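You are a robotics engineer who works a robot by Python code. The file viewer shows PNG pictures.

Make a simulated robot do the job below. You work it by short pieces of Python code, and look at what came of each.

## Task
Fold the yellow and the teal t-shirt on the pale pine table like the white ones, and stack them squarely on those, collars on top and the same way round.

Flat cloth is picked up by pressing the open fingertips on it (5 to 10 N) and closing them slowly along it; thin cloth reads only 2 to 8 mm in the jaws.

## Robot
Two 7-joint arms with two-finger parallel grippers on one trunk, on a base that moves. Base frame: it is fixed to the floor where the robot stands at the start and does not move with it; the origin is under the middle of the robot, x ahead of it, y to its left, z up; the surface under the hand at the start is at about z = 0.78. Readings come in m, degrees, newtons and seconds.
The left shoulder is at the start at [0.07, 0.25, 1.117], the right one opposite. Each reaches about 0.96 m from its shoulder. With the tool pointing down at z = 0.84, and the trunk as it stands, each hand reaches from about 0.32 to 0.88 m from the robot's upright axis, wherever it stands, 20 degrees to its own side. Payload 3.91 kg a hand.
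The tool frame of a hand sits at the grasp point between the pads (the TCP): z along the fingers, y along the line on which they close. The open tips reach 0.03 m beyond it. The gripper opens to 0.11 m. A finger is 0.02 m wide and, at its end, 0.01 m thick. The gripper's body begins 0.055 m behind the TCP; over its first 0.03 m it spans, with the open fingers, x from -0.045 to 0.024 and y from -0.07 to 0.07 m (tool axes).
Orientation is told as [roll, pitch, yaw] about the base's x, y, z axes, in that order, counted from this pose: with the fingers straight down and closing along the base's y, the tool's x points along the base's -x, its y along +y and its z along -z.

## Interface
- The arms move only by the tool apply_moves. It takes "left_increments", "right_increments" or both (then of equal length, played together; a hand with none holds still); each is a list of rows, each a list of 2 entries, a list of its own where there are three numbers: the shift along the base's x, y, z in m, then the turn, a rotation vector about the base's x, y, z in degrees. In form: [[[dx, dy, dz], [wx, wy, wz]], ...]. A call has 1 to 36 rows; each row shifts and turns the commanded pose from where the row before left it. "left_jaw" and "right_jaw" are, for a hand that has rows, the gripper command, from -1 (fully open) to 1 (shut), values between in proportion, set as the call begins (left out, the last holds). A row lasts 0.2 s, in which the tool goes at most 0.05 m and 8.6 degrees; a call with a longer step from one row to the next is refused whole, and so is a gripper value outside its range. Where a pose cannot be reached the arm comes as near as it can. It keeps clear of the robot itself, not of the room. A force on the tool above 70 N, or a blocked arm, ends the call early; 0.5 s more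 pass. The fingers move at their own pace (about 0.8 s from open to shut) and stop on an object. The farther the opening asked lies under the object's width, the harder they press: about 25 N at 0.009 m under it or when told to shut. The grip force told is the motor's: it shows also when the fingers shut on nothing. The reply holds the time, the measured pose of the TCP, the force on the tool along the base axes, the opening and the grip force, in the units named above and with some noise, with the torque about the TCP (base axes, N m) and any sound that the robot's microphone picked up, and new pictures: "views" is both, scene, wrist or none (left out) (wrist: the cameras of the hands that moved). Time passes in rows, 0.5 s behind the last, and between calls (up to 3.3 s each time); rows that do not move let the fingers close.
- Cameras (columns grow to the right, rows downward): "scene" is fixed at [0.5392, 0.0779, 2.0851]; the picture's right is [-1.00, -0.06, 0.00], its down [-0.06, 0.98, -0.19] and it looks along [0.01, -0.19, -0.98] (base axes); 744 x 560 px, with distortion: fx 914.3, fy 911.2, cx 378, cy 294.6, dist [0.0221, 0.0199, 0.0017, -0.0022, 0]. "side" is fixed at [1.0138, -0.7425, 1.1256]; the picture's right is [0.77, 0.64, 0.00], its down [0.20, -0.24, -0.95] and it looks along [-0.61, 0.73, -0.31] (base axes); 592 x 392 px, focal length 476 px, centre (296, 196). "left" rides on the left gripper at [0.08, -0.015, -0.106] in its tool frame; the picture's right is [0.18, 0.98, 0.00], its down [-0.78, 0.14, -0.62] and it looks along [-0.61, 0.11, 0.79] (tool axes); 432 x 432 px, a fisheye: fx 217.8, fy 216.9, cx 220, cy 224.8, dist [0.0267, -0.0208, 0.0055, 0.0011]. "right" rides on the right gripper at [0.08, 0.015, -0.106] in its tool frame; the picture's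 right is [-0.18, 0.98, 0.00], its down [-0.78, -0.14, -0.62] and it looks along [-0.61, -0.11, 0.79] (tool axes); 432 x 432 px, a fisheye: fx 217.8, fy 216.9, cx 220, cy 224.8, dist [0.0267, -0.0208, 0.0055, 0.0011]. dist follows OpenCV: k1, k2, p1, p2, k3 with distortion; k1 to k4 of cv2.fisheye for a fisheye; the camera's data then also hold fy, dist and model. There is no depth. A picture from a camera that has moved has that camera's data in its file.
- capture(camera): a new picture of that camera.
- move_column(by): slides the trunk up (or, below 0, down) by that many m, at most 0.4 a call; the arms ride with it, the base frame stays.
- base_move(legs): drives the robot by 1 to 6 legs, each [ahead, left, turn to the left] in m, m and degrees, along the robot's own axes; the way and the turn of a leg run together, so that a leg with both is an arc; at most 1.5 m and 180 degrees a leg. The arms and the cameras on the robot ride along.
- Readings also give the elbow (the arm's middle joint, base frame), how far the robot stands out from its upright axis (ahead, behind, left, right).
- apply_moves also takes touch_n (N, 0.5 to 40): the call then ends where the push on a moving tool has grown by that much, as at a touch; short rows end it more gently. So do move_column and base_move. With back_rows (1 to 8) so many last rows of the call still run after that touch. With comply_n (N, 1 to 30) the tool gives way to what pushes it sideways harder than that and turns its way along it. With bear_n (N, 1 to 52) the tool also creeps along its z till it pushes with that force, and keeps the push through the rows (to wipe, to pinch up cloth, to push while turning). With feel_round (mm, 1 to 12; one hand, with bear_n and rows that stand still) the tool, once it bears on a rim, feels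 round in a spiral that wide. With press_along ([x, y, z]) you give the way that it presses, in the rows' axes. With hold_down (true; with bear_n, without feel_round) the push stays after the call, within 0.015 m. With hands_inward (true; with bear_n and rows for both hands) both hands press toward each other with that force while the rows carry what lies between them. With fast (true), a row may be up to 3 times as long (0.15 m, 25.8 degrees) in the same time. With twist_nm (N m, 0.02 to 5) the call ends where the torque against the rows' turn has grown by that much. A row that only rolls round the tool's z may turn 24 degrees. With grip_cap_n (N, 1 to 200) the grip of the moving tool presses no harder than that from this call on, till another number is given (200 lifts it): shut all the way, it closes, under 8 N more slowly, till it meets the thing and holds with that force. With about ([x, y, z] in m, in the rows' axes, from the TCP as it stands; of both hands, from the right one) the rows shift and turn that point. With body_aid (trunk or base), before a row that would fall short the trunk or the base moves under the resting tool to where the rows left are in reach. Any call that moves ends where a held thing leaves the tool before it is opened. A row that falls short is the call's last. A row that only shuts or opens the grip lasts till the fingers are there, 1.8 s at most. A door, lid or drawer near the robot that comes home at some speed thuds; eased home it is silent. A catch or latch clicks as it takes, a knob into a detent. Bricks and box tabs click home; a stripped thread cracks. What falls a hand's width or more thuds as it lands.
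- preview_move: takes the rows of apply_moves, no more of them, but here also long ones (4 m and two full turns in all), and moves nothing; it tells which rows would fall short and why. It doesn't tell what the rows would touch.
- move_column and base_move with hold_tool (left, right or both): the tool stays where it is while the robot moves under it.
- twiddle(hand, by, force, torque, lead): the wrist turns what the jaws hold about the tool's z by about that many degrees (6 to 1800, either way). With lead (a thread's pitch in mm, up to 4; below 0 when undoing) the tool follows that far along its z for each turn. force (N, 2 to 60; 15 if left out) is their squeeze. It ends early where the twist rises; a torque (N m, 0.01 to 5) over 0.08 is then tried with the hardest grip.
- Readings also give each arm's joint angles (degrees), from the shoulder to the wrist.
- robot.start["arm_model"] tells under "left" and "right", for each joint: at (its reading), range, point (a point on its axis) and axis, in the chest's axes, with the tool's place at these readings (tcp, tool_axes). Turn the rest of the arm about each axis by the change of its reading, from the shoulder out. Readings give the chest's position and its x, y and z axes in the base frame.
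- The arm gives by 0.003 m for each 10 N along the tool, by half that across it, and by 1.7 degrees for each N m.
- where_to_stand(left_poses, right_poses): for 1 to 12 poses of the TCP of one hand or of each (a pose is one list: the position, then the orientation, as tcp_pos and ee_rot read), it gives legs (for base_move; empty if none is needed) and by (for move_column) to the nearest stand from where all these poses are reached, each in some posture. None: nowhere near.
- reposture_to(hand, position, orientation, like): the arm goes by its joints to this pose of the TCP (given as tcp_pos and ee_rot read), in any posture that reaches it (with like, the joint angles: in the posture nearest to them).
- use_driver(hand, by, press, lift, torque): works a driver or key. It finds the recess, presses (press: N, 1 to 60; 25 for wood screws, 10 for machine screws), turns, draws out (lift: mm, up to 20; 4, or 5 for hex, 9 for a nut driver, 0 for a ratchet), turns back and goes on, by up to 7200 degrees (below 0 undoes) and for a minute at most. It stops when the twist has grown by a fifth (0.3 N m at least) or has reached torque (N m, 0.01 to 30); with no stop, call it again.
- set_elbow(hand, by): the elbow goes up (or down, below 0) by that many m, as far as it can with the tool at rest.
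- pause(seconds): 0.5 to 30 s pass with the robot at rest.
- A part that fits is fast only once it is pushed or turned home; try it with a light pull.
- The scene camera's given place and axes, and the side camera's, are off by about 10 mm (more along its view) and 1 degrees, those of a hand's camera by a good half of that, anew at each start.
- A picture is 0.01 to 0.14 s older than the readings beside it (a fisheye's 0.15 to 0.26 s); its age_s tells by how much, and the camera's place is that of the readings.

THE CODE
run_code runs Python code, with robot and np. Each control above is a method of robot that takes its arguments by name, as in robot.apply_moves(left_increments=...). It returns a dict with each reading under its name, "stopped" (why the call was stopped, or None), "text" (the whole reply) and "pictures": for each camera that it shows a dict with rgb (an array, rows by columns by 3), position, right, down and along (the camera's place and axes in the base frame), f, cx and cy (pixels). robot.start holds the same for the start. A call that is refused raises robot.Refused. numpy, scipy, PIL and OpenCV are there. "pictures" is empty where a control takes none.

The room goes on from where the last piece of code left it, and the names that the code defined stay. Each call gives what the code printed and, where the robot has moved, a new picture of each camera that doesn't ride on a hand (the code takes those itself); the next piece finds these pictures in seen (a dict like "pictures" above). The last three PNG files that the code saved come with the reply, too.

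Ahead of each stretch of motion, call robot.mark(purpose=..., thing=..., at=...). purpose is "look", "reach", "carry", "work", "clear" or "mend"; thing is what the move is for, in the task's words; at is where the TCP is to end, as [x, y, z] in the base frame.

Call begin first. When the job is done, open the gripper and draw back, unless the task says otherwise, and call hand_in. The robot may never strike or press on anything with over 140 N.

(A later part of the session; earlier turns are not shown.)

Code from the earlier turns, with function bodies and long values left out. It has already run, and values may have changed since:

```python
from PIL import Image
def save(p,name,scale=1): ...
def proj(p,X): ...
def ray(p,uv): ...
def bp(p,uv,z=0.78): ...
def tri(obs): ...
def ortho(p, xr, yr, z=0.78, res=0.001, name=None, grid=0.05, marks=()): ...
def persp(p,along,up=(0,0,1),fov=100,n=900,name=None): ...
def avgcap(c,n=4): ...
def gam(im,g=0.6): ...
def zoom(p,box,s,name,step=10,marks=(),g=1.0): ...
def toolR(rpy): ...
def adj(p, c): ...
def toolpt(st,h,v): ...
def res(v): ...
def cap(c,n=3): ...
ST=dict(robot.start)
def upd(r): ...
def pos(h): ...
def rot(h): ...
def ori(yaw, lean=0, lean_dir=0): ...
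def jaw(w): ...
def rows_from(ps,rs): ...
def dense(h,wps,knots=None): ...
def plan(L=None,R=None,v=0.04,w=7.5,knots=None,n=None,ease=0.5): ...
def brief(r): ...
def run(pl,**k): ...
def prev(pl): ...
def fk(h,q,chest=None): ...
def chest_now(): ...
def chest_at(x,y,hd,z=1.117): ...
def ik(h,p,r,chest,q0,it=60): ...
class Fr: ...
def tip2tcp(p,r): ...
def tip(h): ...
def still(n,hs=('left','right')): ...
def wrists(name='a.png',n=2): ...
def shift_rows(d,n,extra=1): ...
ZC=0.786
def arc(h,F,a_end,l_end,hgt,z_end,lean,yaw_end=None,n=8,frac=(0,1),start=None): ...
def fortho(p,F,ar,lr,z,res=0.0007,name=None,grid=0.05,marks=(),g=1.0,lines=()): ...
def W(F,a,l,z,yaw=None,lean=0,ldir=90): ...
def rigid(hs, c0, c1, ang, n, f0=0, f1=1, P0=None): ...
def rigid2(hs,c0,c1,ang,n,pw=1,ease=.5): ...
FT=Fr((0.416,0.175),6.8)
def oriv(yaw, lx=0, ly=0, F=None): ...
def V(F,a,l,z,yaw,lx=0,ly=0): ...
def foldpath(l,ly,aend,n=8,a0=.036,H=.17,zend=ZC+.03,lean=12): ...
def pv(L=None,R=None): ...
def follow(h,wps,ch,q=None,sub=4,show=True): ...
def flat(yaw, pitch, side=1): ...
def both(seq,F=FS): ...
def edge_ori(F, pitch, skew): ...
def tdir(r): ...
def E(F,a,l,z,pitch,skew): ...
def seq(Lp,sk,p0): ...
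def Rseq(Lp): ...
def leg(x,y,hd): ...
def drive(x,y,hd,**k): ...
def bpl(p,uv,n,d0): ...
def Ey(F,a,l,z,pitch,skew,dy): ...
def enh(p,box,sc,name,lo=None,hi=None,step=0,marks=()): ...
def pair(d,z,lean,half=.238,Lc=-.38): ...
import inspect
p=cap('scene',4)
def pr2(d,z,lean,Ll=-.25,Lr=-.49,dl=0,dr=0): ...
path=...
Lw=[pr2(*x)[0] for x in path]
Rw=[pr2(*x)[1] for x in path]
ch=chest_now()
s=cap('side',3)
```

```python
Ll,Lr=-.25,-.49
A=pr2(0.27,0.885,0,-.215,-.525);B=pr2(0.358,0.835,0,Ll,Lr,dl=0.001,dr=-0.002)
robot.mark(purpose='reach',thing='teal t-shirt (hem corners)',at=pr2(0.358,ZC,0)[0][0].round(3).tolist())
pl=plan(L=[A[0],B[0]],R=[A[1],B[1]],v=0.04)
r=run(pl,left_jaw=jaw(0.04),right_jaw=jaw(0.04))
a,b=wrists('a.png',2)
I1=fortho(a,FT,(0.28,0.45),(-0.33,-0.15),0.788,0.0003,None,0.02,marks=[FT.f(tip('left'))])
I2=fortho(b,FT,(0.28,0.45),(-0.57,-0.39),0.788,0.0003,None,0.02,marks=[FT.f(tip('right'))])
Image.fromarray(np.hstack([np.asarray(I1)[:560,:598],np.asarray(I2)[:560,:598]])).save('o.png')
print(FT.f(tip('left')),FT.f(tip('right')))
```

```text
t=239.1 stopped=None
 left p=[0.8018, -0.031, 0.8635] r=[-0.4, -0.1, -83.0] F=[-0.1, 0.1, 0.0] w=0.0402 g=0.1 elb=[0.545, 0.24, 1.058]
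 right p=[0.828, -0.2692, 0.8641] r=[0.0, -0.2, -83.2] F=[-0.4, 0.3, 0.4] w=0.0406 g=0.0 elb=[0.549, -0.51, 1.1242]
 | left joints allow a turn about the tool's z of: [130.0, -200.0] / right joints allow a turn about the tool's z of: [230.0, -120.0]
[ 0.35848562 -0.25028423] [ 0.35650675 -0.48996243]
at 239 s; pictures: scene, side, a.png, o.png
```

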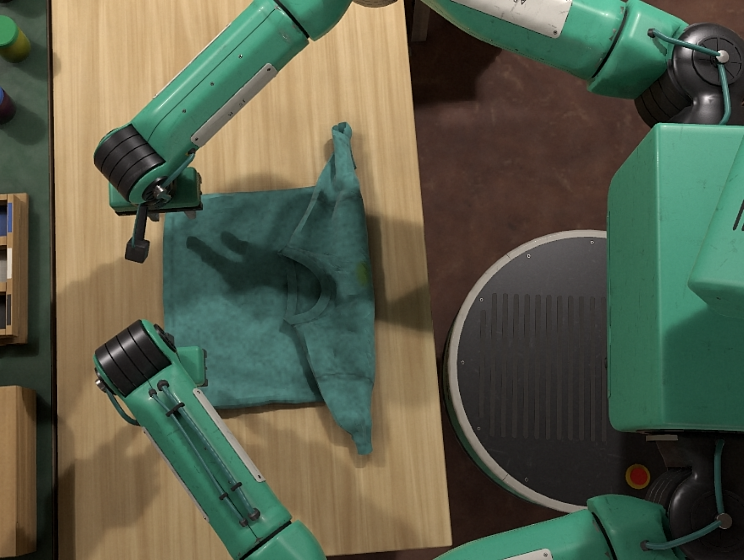

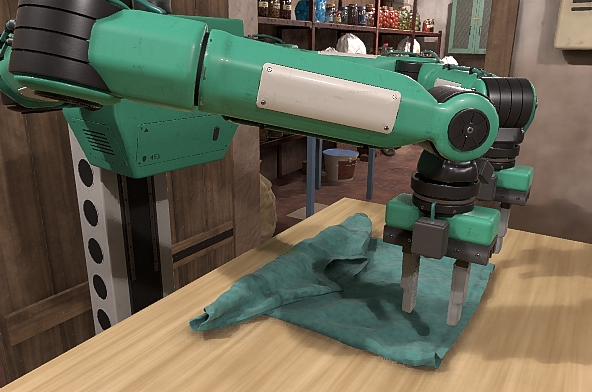

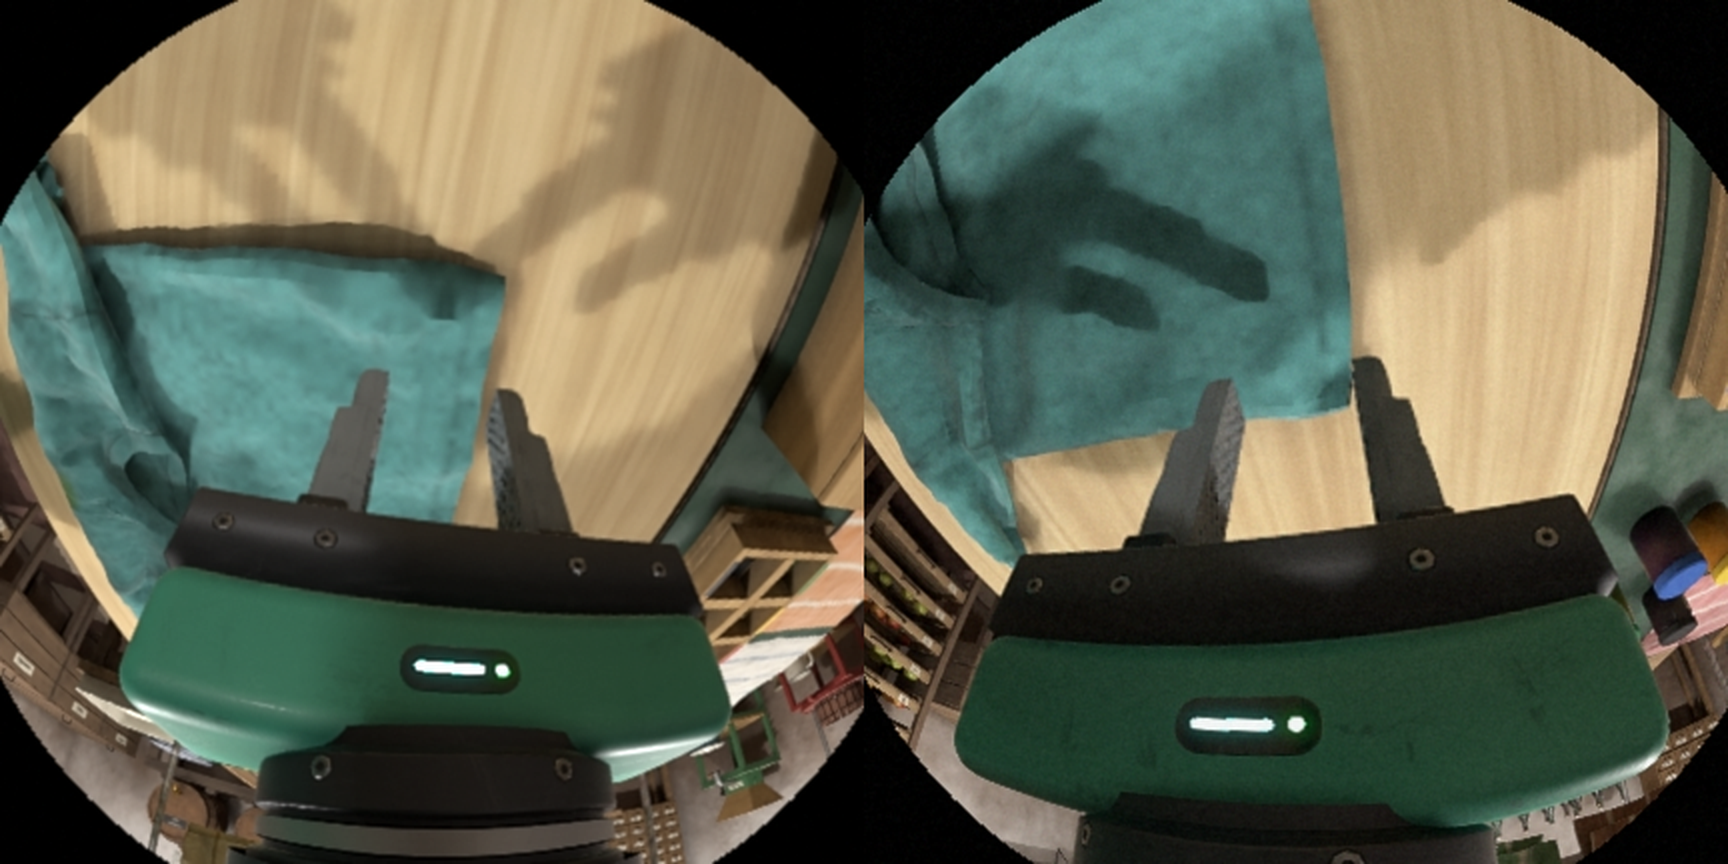

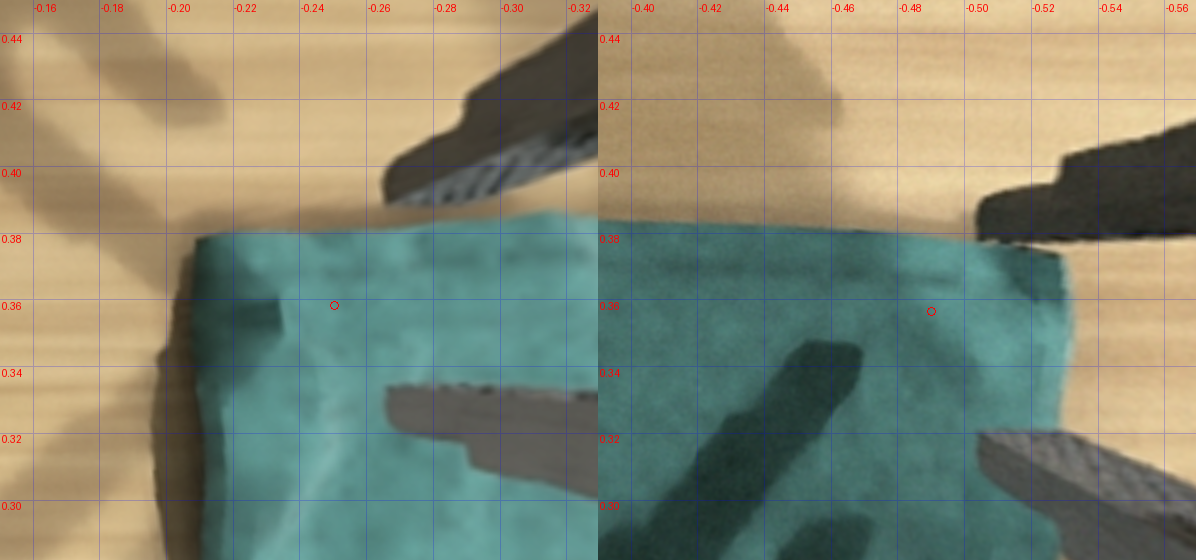

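```python
B=pr2(0.358,ZC+0.007,0,Ll,Lr,dl=0.0,dr=-0.002)
r=run(plan(L=[B[0]],R=[B[1]],v=0.018))
r=run(still(5),bear_n=7)
d=np.r_[-0.016*FT.ax,0]
rows=shift_rows(d,2,4)
r=run({'left_increments':rows,'right_increments':rows},bear_n=7,left_jaw=1,right_jaw=1,grip_cap_n=25)
a,b=wrists('a.png',2)
print(FT.f(tip('left')),FT.f(tip('right')),tip('left')[2],tip('right')[2])
```

```text
t=240.3 stopped=None
 left p=[0.8008, -0.0301, 0.8232] r=[0.1, -0.1, -83.0] F=[0.3, -0.5, 0.6] w=0.0402 g=0.0 elb=[0.5429, 0.2408, 1.0412]
 right p=[0.8276, -0.2695, 0.8225] r=[-0.1, -0.2, -83.2] F=[-0.3, 0.2, 0.5] w=0.0406 g=0.1 elb=[0.5518, -0.5071, 1.1033]
 | left joints allow a turn about the tool's z of: [130.0, -200.0] / right joints allow a turn about the tool's z of: [230.0, -120.0]
t=241.6 stopped=None
 left p=[0.8011, -0.0302, 0.817] r=[0.3, -0.1, -82.9] F=[-0.5, 0.8, 7.7] w=0.0402 g=0.2 elb=[0.5432, 0.2389, 1.0369]
 right p=[0.8272, -0.2693, 0.8161] r=[0.1, -0.2, -83.2] F=[-0.5, -0.3, 7.8] w=0.0406 g=0.1 elb=[0.5532, -0.505, 1.099]
 | left joints allow a turn about the tool's z of: [130.0, -210.0] / right joints allow a turn about the tool's z of: [230.0, -120.0]
t=243.0 stopped=None
 left p=[0.7861, -0.0325, 0.8168] r=[0.3, -0.2, -83.2] F=[1.7, 0.5, 7.5] w=0.0047 g=7.2 elb=[0.54, 0.2479, 1.0349]
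 right p=[0.8117, -0.2708, 0.8167] r=[0.0, 0.0, -83.4] F=[0.1, 0.1, 6.5] w=0.0043 g=9.4 elb=[0.548, -0.5194, 1.102]
 | left joints allow a turn about the tool's z of: [140.0, -200.0] / right joints allow a turn about the tool's z of: [230.0, -120.0]
[ 0.34308479 -0.24996637] [ 0.34013196 -0.48951647] 0.7868005940003381 0.7867
at 243 s; pictures: scene, side, a.png
```

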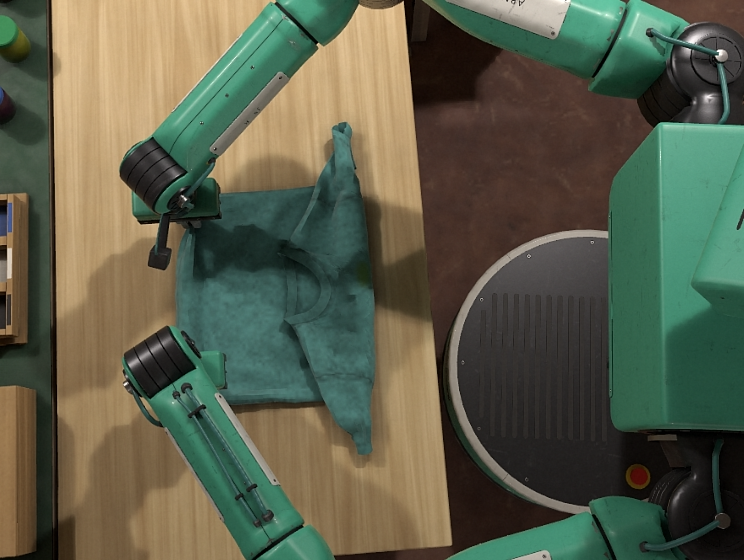

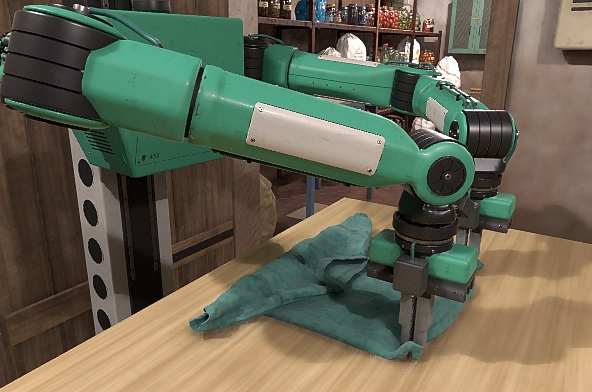

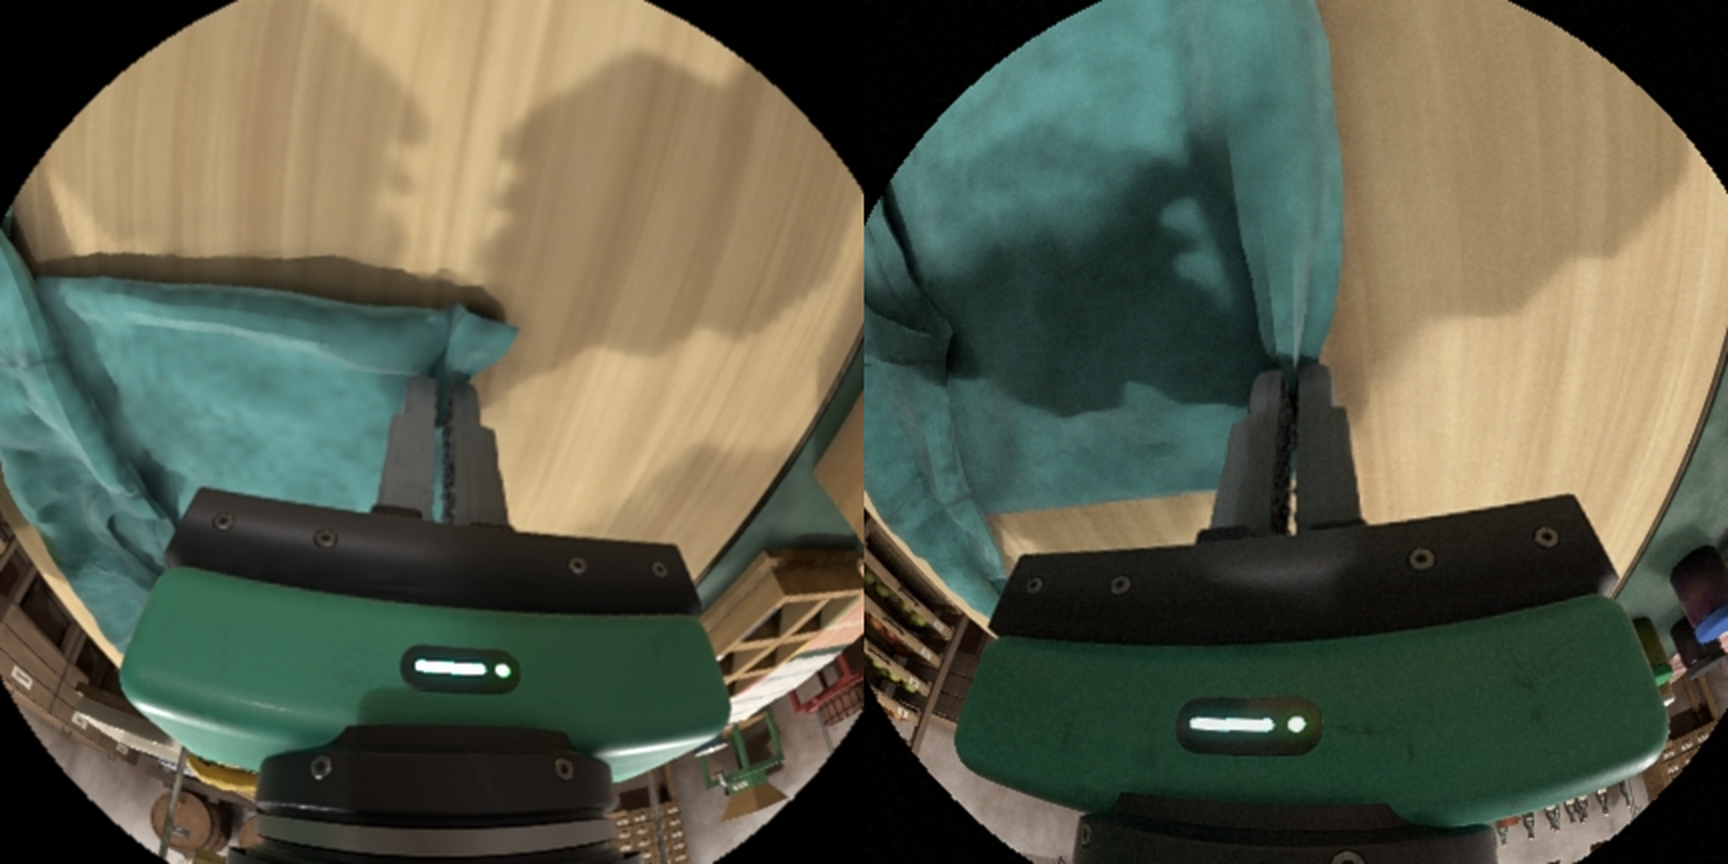

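```python
path=[(0.335,0.83,0),(0.305,0.91,0),(0.25,0.985,0),(0.18,1.04,0),(0.12,1.06,0)]
Lw=[pr2(*x)[0] for x in path];Rw=[pr2(*x)[1] for x in path]
robot.mark(purpose='work',thing='teal t-shirt (lift the hem so the collar end falls open)',at=Lw[-1][0].round(3).tolist())
r=run(plan(L=Lw,R=Rw,v=0.035))
a,b=wrists('a.png',2)
s=cap('side',3);Image.fromarray(np.asarray(s['rgb']).astype(np.uint8)).resize((1184,784),Image.LANCZOS).save('s.png')
```

```text
t=246.3 stopped=None
 left p=[0.5644, -0.0588, 1.0873] r=[-0.1, 0.3, -83.3] F=[0.5, 0.0, 0.8] w=0.0043 g=6.9 elb=[0.4949, 0.2978, 1.2069]
 right p=[0.5931, -0.2977, 1.0869] r=[0.0, -0.1, -83.1] F=[0.4, 0.4, 0.5] w=0.0039 g=9.3 elb=[0.4389, -0.6339, 1.2448]
 | left joints allow a turn about the tool's z of: [170.0, -210.0] / right joints allow a turn about the tool's z of: [220.0, -150.0]
at 248 s; pictures: scene, side, a.png, s.png
```

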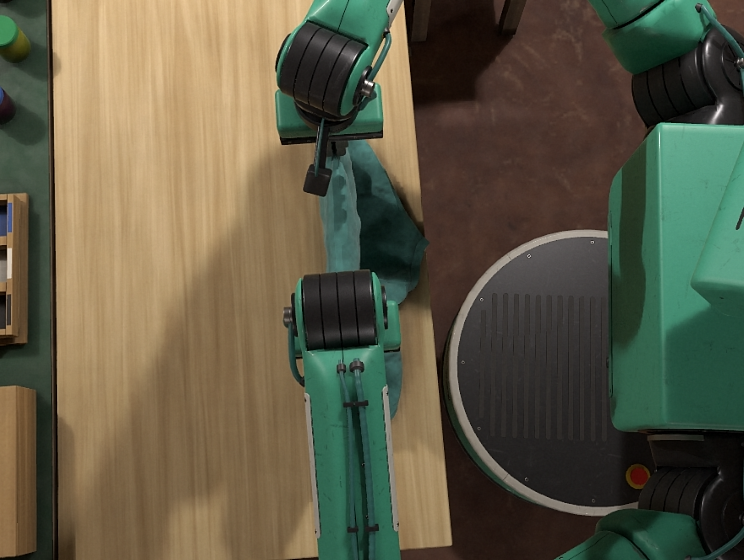

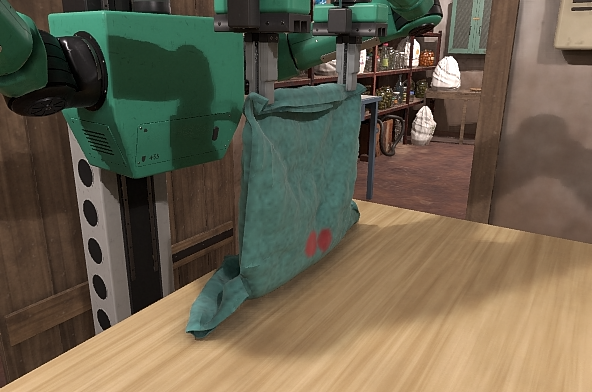

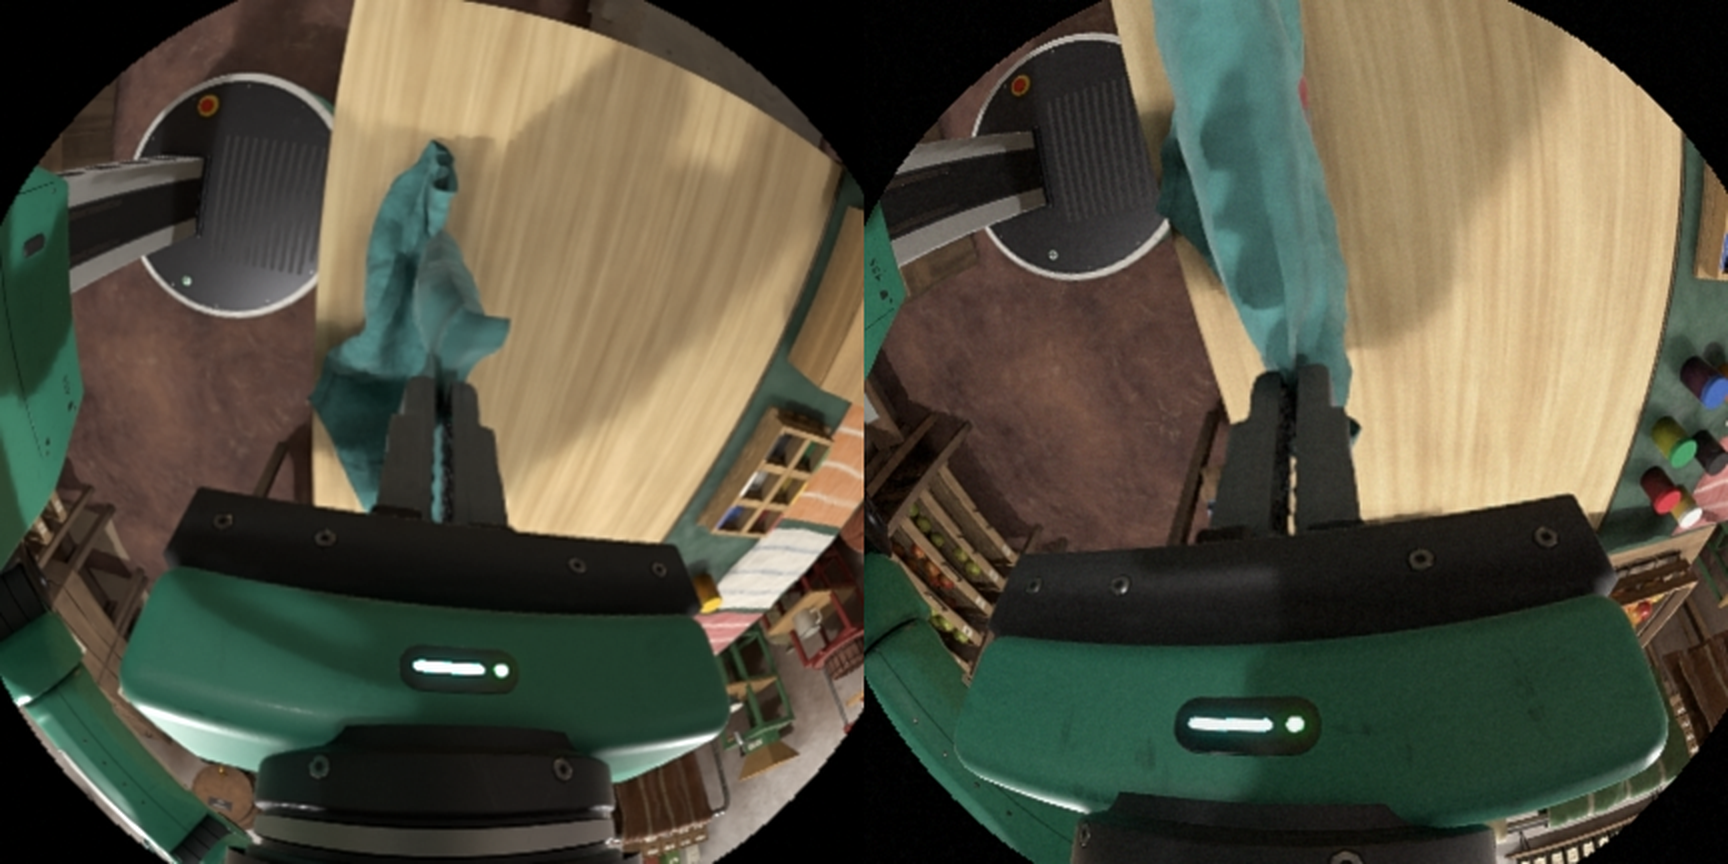

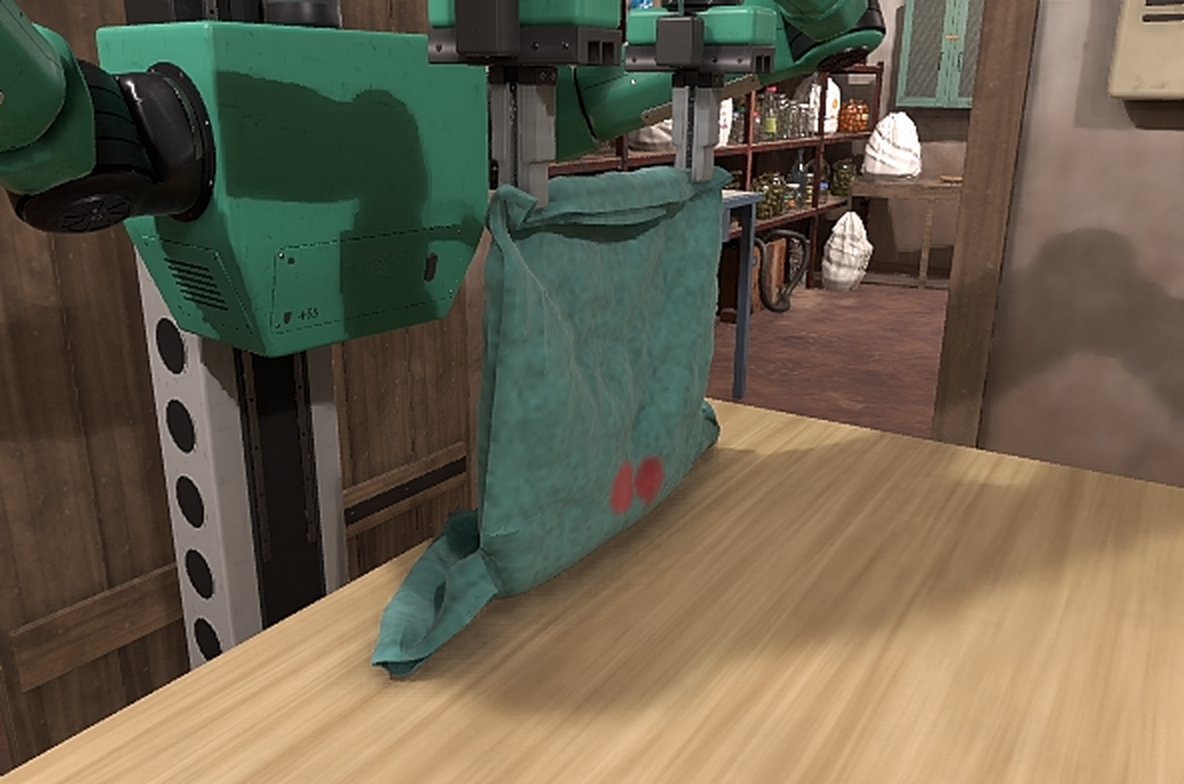

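```python
path=[(0.16,1.055,0),(0.225,1.02,-2),(0.32,0.94,-4),(0.392,0.85,-5),(0.425,0.803,-4),(0.432,0.792,-3)]
Lw=[pr2(*x)[0] for x in path];Rw=[pr2(*x)[1] for x in path]
robot.mark(purpose='work',thing='teal t-shirt (lay it out flat, back up)',at=Lw[-1][0].round(3).tolist())
pl=plan(L=Lw,R=Rw,v=0.035);prev(pl)
r=run(pl)
a,b=wrists('a.png',2)
s=cap('side',3);Image.fromarray(np.asarray(s['rgb']).astype(np.uint8)).resize((1184,784),Image.LANCZOS).save('s.png')
p=cap('scene',3);fortho(p,FT,(-0.08,0.60),(-0.80,0.05),0.787,0.0008,'o.png',0.05)
```

```text
16 rows: every row is in reach
t=251.5 stopped=None
 left p=[0.8727, -0.0226, 0.8208] r=[3.0, -0.1, -83.2] F=[0.3, -0.1, 0.5] w=0.0043 g=7.2 elb=[0.5583, 0.1909, 1.0541]
 right p=[0.9012, -0.2605, 0.8223] r=[2.8, 0.2, -83.4] F=[0.1, 0.5, 0.5] w=0.0039 g=9.4 elb=[0.567, -0.4391, 1.0769]
 | left joints allow a turn about the tool's z of: [120.0, -210.0] / right joints allow a turn about the tool's z of: [240.0, -100.0]
at 252 s; pictures: scene, side, a.png, s.png, o.png
```

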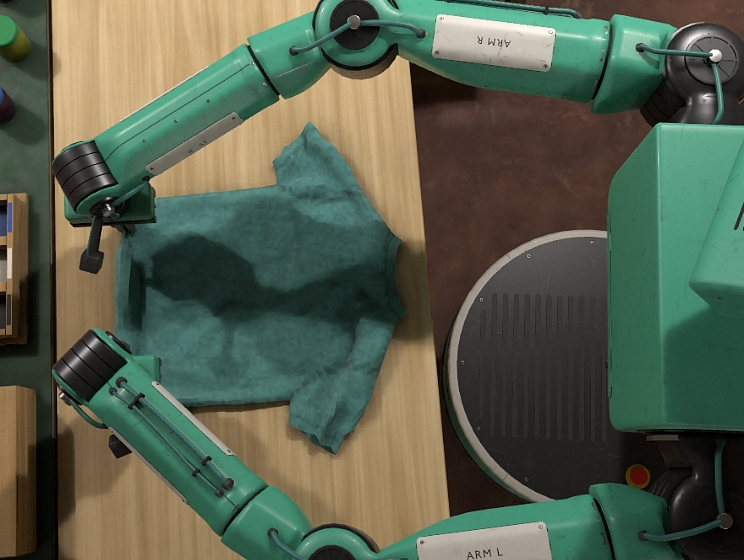

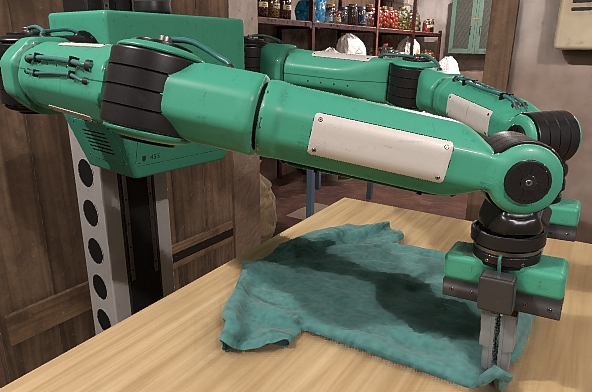

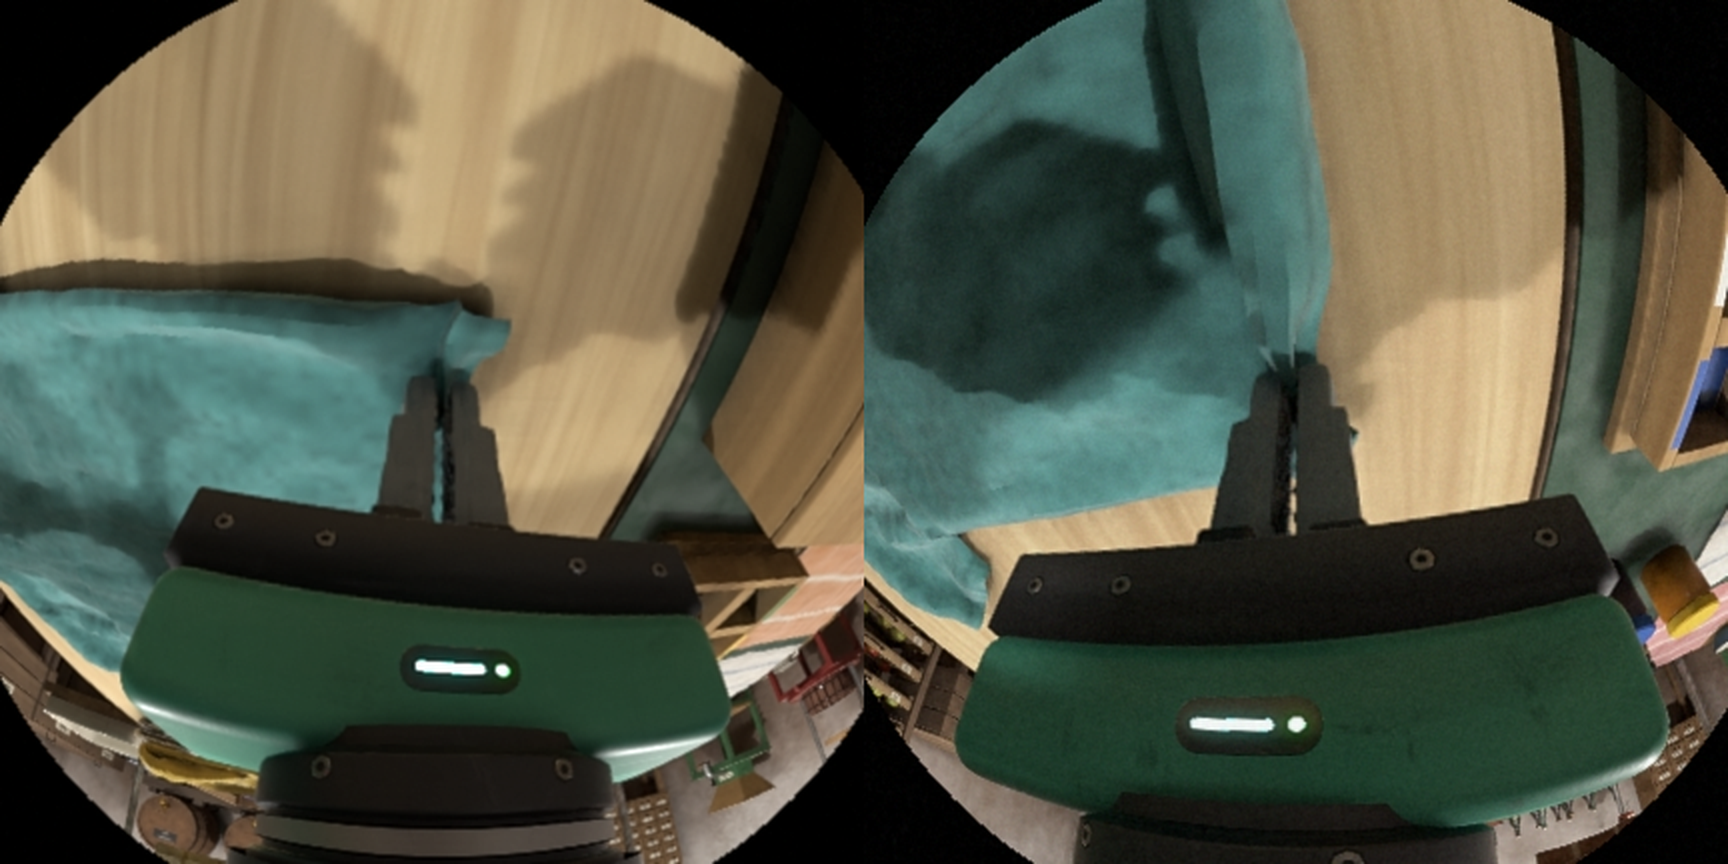

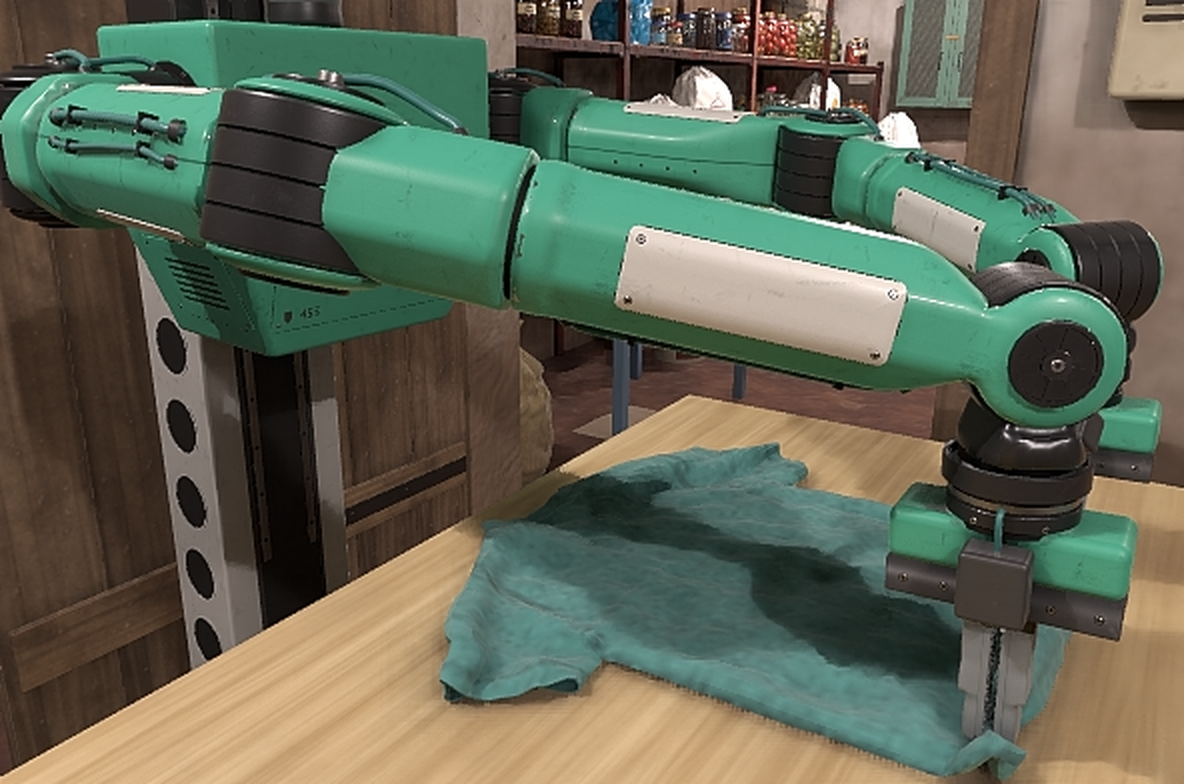

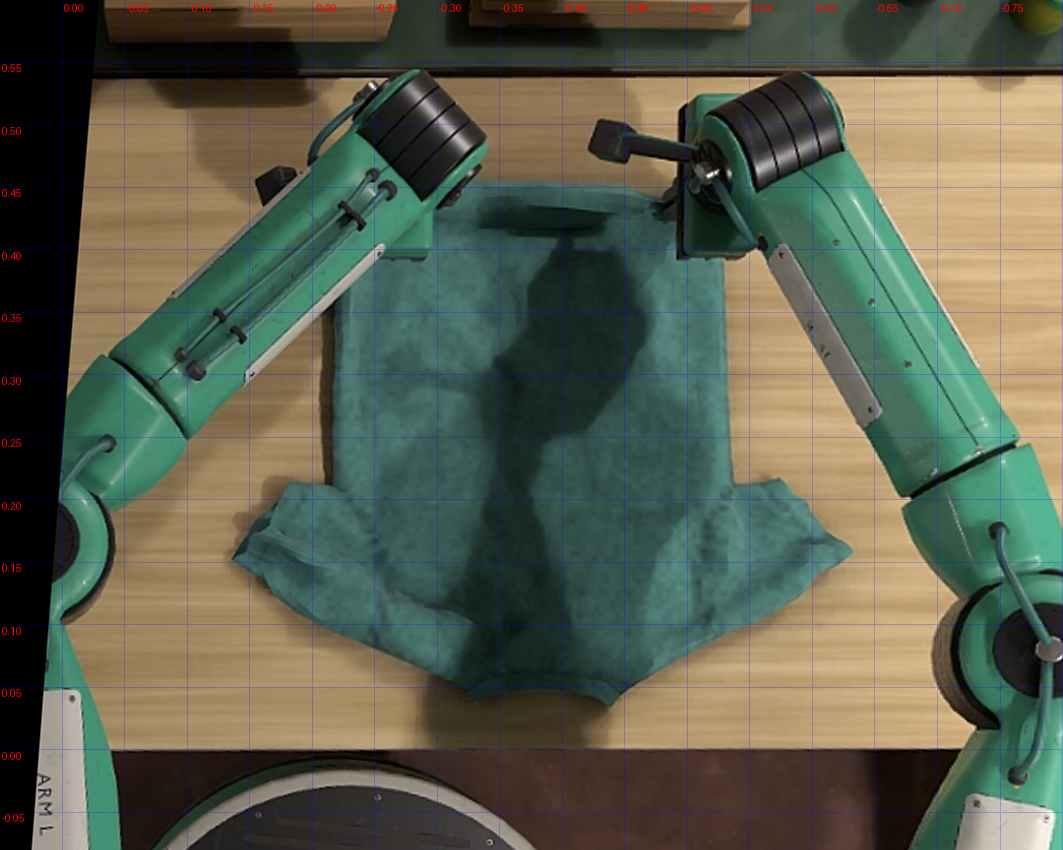

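```python
B=pr2(0.433,ZC+0.001,-1)
robot.mark(purpose='clear',thing='teal t-shirt (spread the hem and let go)',at=pr2(0.453,ZC,-1)[0][0].round(3).tolist())
r=run(plan(L=[B[0]],R=[B[1]],v=0.018))
d=np.r_[0.02*FT.ax,0]
rows=shift_rows(d,2,1)
r=run({'left_increments':rows,'right_increments':rows},left_jaw=jaw(0.045),right_jaw=jaw(0.045),grip_cap_n=200)
a,b=wrists('a.png',2)
s=cap('side',3);Image.fromarray(np.asarray(s['rgb']).astype(np.uint8)).resize((1184,784),Image.LANCZOS).save('s.png')
p=cap('scene',3);fortho(p,FT,(-0.08,0.60),(-0.80,0.05),0.787,0.0008,'o.png',0.05)
```

```text
t=253.1 stopped=None
 left p=[0.8746, -0.0216, 0.817] r=[0.9, 0.0, -83.1] F=[-0.3, -0.3, 1.3] w=0.0043 g=6.7 elb=[0.56, 0.182, 1.0511]
 right p=[0.9034, -0.2608, 0.8167] r=[1.3, -0.2, -82.9] F=[0.2, 0.8, 1.0] w=0.0039 g=9.4 elb=[0.568, -0.4269, 1.0709]
 | left joints allow a turn about the tool's z of: [120.0, -220.0] / right joints allow a turn about the tool's z of: [240.0, -100.0]
t=254.9 stopped=None
 left p=[0.8947, -0.0191, 0.817] r=[0.8, 0.0, -83.1] F=[0.3, -0.1, 1.1] w=0.0445 g=0.1 elb=[0.563, 0.157, 1.0478]
 right p=[0.9227, -0.2588, 0.8168] r=[1.2, -0.1, -83.0] F=[0.2, 0.3, 0.8] w=0.0445 g=0.1 elb=[0.5699, -0.388, 1.06]
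 | left joints allow a turn about the tool's z of: [120.0, -220.0] / right joints allow a turn about the tool's z of: [250.0, -90.0]
at 255 s; pictures: scene, side, a.png, s.png, o.png
```

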